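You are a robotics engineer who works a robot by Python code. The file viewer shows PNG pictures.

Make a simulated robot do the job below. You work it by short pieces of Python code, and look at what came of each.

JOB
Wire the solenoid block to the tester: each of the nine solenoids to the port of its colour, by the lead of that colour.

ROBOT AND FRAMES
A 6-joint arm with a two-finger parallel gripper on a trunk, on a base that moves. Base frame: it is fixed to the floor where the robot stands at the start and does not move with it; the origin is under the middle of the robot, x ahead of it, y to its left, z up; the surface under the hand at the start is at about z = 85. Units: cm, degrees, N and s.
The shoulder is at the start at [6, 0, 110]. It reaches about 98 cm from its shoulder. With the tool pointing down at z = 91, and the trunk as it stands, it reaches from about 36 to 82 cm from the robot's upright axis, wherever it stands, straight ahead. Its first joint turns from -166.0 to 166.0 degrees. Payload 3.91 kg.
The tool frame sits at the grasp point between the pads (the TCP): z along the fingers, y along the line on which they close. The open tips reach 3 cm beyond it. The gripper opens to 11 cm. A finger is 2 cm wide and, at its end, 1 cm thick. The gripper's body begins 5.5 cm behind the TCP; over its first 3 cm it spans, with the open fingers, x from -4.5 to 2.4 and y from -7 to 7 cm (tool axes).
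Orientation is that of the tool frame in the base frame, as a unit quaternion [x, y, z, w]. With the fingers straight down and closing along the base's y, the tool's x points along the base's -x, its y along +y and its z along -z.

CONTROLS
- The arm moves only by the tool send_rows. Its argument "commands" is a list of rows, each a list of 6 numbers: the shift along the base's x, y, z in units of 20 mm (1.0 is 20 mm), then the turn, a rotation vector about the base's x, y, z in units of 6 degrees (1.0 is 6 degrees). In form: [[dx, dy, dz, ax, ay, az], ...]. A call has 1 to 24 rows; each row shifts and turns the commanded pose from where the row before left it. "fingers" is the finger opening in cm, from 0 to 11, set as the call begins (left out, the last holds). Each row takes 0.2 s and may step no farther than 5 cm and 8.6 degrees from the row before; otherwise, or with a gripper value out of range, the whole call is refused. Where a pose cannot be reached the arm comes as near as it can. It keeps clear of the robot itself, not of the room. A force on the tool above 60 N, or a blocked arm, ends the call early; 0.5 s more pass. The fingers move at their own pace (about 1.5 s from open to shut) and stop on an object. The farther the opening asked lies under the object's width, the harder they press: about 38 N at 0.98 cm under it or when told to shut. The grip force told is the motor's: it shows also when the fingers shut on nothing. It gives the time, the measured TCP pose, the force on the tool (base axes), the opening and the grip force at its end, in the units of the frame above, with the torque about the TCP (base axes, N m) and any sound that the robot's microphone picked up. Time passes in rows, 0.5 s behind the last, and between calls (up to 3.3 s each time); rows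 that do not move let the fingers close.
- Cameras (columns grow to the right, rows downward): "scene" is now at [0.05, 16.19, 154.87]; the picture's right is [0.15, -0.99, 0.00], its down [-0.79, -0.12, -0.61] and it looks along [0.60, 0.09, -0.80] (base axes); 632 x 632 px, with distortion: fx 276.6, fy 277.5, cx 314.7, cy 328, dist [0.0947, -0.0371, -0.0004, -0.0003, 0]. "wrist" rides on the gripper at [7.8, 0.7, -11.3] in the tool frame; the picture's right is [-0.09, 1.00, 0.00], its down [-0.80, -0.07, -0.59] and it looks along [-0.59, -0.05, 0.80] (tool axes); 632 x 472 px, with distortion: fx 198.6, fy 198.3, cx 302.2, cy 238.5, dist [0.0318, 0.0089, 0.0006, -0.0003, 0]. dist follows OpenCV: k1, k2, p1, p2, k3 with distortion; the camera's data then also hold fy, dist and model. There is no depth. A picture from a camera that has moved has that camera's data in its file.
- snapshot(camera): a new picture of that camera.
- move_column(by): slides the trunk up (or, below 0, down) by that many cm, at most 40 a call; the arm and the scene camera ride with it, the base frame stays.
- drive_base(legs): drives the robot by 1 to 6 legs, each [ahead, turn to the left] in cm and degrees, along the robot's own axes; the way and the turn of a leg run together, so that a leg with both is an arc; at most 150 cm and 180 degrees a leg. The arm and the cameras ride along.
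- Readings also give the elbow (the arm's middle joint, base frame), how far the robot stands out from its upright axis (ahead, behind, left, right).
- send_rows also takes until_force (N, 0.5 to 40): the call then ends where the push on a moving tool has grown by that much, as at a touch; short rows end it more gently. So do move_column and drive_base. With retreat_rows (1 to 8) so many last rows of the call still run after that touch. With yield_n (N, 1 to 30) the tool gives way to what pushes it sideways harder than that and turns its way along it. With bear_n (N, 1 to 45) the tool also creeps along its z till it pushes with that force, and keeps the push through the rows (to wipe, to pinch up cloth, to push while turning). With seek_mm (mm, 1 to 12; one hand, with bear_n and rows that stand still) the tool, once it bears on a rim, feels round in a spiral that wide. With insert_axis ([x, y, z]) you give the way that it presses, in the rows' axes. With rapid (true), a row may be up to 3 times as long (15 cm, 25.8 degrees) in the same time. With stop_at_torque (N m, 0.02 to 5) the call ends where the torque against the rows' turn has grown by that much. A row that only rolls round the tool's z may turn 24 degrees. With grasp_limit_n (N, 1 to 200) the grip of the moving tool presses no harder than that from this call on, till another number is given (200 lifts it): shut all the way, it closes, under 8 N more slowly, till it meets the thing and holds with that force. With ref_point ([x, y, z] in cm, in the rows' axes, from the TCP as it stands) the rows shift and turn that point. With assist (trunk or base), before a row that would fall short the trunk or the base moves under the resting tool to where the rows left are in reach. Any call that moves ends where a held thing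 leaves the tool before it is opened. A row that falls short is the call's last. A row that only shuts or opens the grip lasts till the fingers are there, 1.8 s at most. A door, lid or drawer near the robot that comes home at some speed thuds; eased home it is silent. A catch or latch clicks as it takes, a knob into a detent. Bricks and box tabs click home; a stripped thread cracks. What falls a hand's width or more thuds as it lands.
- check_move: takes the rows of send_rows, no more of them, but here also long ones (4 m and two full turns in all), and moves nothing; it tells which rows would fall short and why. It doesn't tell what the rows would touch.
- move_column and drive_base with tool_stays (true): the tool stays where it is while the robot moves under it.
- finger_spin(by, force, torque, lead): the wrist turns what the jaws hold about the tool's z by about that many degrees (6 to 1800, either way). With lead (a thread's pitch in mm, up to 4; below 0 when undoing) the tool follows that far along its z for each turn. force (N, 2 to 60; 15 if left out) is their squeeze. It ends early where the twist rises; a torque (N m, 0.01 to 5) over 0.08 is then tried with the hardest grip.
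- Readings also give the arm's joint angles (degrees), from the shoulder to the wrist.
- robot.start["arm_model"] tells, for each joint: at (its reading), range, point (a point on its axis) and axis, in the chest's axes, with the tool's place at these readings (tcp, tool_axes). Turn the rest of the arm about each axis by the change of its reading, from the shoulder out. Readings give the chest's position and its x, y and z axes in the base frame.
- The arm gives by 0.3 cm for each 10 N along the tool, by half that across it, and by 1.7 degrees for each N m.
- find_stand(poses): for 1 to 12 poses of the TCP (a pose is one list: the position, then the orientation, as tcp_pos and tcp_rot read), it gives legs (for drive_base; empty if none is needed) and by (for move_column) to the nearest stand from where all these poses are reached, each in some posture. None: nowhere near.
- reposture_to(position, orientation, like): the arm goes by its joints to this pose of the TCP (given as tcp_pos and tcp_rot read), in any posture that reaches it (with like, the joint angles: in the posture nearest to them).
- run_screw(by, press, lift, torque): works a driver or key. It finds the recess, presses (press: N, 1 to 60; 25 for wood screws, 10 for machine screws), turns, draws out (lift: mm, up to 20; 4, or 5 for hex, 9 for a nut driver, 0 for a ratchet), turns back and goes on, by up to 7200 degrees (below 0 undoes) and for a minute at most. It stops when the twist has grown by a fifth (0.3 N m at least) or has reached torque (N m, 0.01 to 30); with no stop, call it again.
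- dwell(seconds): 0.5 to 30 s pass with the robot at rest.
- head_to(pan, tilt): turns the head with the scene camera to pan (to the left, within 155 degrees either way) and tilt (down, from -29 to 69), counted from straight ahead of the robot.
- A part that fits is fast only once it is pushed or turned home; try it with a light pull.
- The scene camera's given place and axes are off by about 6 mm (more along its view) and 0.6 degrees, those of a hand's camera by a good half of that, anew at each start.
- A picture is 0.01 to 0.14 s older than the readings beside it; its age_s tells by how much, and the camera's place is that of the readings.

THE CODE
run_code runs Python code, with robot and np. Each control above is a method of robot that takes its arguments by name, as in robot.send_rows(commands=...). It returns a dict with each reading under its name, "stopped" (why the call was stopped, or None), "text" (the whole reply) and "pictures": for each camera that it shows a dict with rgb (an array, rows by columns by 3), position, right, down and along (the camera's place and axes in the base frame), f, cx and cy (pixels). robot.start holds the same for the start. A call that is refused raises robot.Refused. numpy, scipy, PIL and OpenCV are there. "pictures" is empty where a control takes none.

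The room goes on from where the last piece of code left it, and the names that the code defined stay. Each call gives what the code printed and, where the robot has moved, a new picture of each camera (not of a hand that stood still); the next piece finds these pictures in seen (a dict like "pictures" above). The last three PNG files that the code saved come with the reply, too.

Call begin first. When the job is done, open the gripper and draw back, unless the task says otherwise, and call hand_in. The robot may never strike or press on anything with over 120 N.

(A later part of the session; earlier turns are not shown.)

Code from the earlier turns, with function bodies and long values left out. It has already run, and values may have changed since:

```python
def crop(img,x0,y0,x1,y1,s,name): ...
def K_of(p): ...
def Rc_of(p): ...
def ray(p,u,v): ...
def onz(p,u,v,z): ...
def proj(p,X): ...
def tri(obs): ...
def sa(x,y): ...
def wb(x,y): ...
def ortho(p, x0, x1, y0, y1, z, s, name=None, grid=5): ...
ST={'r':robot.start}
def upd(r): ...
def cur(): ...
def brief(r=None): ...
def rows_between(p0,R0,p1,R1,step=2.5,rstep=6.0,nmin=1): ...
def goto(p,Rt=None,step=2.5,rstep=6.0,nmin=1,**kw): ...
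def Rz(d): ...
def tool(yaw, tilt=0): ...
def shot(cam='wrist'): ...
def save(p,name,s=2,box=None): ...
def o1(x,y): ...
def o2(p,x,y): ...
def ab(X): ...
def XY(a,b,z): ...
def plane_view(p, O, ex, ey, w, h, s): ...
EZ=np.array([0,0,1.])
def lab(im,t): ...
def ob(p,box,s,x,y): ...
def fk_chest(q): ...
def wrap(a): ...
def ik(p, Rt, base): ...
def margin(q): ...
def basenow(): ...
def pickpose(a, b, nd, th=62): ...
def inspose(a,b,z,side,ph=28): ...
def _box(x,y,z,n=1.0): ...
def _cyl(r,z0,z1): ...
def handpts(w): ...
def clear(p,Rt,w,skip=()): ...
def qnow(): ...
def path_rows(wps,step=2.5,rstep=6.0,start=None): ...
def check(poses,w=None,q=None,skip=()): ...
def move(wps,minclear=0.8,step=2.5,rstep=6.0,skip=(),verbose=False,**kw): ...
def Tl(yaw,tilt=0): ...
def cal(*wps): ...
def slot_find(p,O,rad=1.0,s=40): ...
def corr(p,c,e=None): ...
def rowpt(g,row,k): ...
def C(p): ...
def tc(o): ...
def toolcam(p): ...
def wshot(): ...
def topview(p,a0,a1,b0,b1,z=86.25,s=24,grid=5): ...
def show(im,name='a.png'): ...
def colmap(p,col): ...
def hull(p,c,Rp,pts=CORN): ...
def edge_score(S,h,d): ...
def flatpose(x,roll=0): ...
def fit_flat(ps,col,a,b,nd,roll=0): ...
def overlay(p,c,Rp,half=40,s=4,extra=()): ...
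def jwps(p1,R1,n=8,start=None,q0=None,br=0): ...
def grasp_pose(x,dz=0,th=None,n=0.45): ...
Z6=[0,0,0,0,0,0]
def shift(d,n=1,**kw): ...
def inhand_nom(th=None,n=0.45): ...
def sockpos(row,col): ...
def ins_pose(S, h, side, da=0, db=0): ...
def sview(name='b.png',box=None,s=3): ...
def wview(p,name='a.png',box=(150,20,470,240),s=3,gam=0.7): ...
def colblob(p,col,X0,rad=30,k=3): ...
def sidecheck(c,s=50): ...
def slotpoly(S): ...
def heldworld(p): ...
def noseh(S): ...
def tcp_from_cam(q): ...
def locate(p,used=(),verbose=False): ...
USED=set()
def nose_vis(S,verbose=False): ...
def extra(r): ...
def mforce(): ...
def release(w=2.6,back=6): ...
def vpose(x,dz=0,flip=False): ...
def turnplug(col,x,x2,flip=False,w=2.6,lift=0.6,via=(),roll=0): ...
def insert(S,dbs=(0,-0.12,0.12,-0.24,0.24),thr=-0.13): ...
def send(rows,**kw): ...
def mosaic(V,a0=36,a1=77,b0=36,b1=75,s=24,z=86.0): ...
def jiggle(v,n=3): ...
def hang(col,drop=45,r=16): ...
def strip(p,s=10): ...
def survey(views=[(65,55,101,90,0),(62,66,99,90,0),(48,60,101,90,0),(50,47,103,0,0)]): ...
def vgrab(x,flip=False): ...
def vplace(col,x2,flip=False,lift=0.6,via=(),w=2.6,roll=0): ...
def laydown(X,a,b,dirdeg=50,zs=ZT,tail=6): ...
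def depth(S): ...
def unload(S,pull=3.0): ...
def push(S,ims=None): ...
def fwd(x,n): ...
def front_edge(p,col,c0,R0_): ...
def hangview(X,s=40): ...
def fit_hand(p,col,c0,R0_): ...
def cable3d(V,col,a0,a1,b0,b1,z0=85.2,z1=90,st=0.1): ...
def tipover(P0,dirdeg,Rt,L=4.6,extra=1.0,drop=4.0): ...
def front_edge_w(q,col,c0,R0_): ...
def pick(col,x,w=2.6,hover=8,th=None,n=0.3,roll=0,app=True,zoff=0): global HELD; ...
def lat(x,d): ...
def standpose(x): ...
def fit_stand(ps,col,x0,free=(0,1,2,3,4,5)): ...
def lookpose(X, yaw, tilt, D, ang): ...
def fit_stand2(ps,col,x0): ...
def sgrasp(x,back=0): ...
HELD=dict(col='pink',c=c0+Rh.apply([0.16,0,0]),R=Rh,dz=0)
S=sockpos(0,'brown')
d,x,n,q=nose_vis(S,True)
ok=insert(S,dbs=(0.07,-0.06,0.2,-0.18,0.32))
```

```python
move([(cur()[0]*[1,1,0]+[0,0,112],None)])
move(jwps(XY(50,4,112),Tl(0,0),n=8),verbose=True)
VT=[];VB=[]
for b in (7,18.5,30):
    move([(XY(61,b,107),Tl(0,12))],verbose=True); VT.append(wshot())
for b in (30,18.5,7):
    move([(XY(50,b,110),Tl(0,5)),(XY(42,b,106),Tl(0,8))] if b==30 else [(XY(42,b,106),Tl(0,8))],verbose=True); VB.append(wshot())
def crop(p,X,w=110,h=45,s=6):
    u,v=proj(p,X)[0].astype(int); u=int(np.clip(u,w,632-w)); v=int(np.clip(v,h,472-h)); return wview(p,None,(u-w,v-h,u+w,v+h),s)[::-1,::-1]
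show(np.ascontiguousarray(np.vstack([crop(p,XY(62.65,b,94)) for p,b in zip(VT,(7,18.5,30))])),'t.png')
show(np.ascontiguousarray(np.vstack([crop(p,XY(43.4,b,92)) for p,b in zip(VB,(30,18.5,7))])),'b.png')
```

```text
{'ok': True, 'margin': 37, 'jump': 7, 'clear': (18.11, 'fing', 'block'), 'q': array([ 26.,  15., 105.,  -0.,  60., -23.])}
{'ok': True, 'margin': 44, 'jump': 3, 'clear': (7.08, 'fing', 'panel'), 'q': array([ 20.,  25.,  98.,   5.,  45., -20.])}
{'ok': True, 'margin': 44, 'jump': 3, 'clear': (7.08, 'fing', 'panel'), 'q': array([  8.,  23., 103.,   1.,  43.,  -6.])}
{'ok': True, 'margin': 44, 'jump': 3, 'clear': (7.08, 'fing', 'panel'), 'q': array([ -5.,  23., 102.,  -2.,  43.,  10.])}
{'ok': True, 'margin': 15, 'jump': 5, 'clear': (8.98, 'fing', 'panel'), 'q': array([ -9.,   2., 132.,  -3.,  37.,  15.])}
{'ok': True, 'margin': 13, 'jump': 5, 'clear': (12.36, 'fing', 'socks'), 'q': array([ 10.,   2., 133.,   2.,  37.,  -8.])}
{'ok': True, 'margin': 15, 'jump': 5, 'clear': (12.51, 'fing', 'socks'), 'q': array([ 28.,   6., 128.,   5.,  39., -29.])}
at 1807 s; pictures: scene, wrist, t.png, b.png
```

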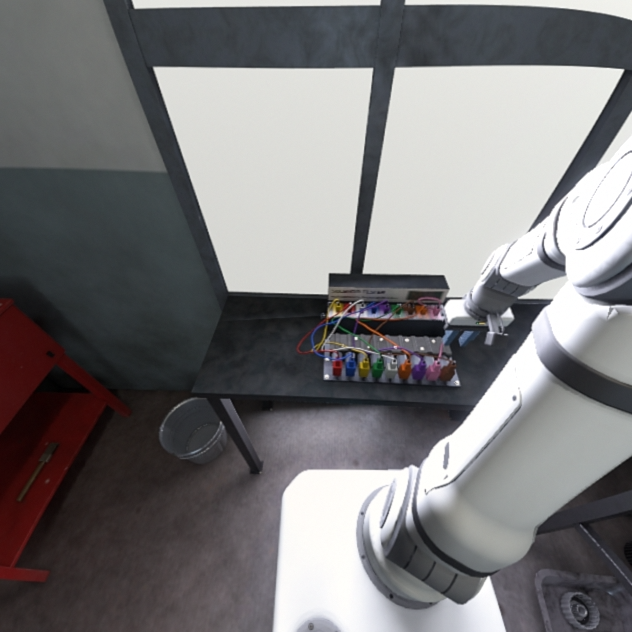

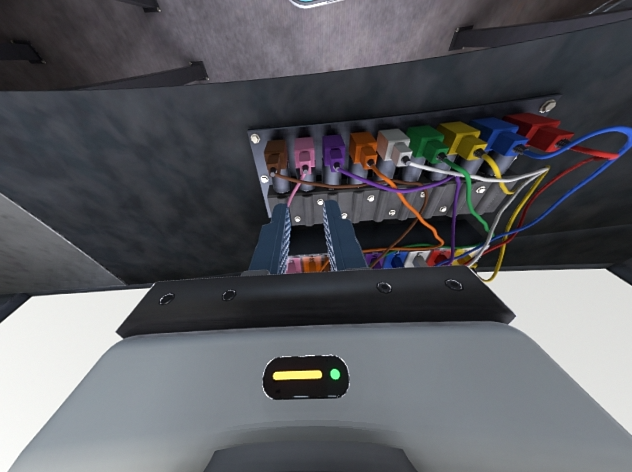

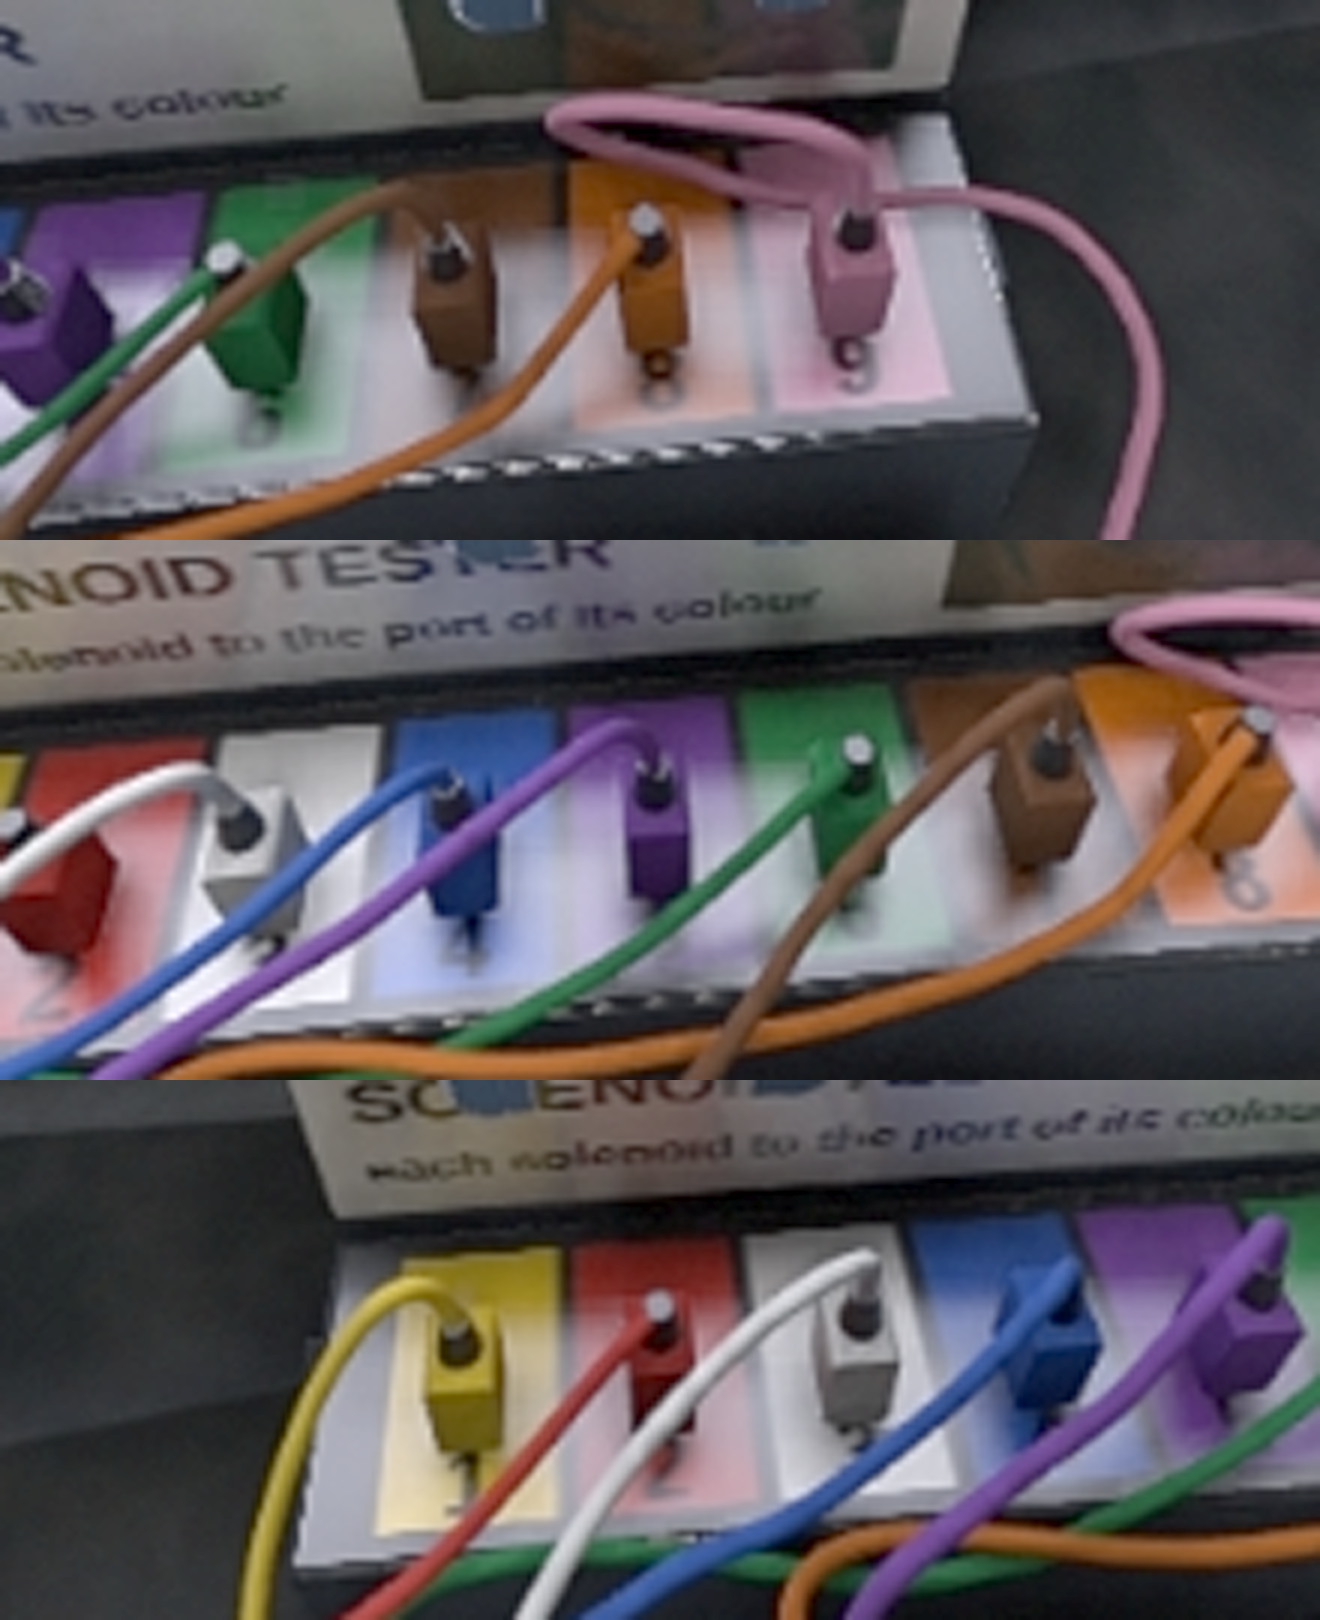

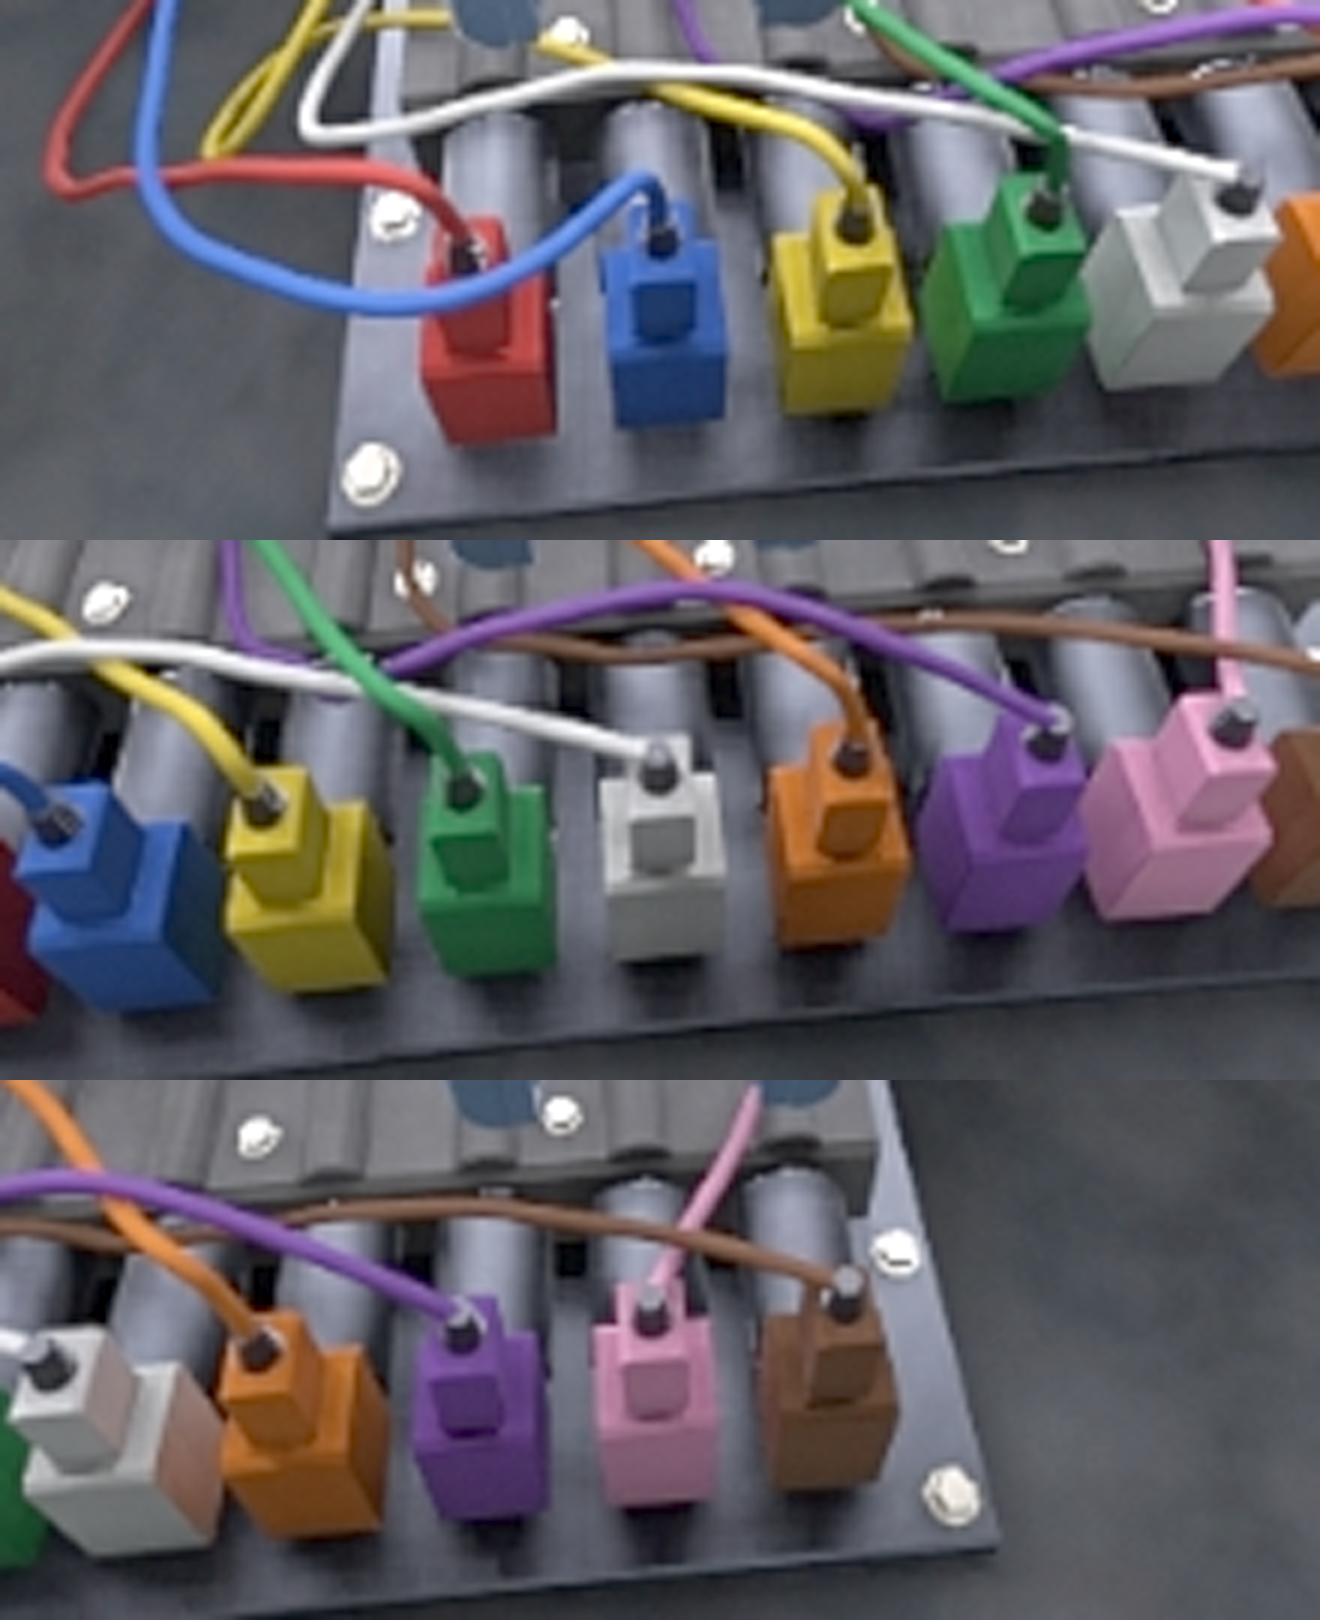

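```python
move([(XY(42,0,116),Tl(0,0)),(XY(36,-16,120),Tl(0,0))],verbose=True)
send([Z6]*4,fingers=9); r=upd(robot.dwell(seconds=3)); brief(); print(r.get('heard'))
c=sview(box=(280,260,480,400),s=6)
```

```text
{'ok': True, 'margin': 22, 'jump': 6, 'clear': (14.53, 'fing', 'socks'), 'q': array([ 55.,  13.,  94.,  -0.,  72., -52.])}
t 1814.6 pos [38.41, -8.57, 120.11] rot [-0.101, 0.995, -0.002, -0.001] F [-0.1, -0.9, 0.3] M [0.02, -0.01, 0.0] w 9.01 g 0.0 q [54.6, 12.8, 0.0, 94.7, -0.3, 72.3, -51.6] stop None {}
None
at 1815 s; pictures: scene, wrist, b.png
```

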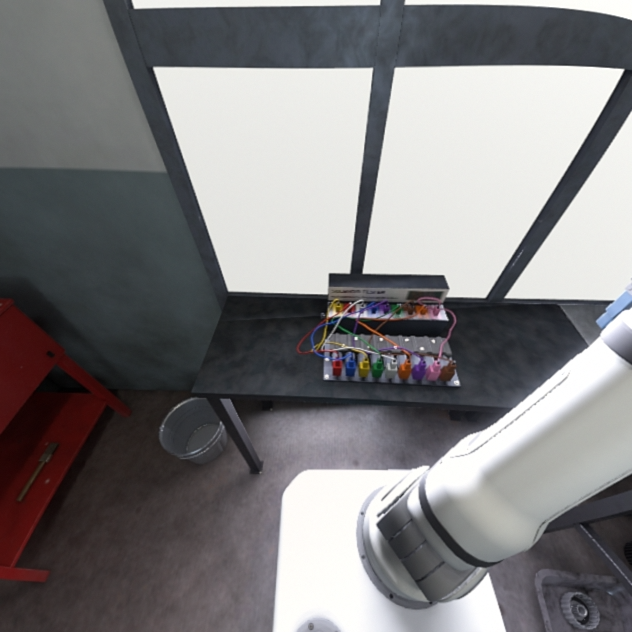

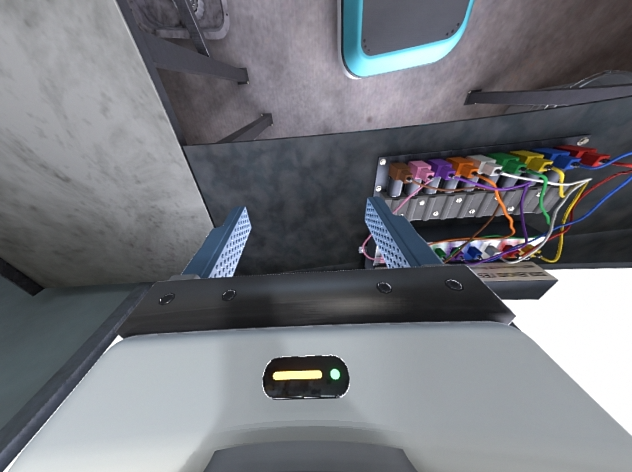

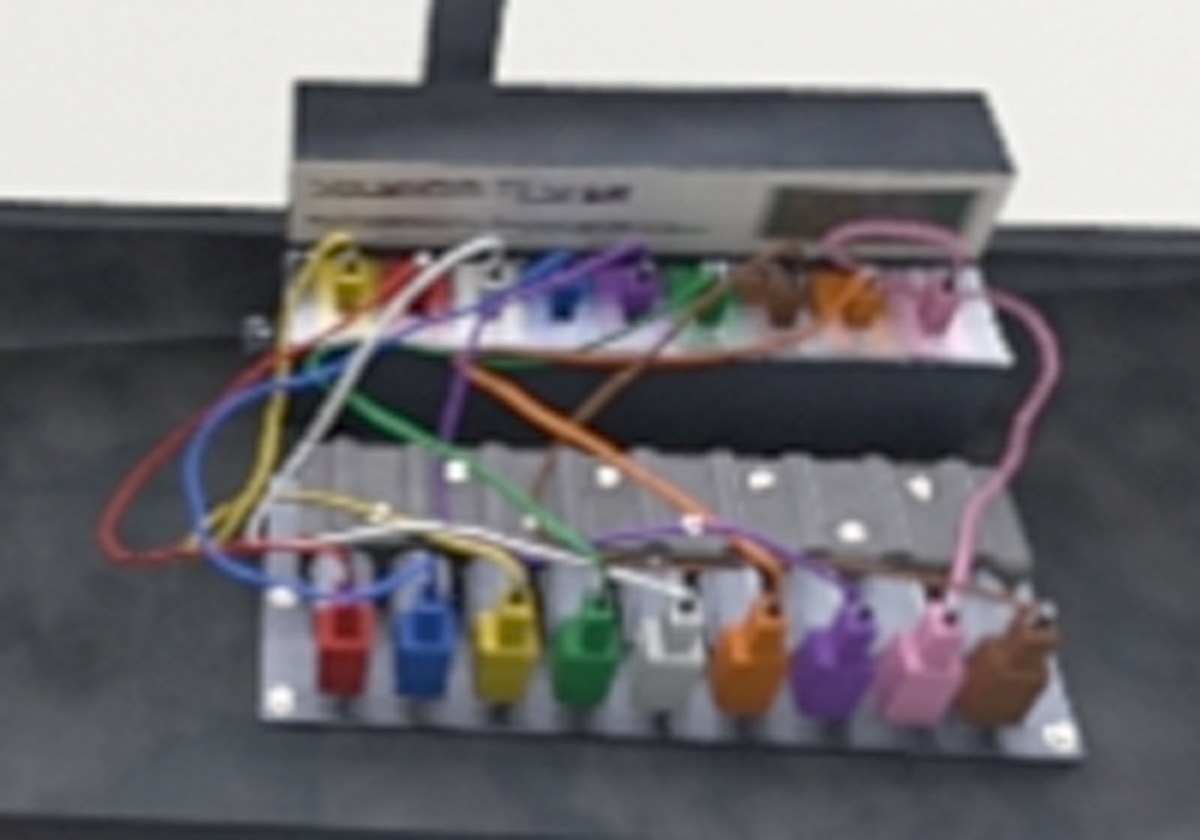

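Request:
hand_in()

```text
Handed in.
```

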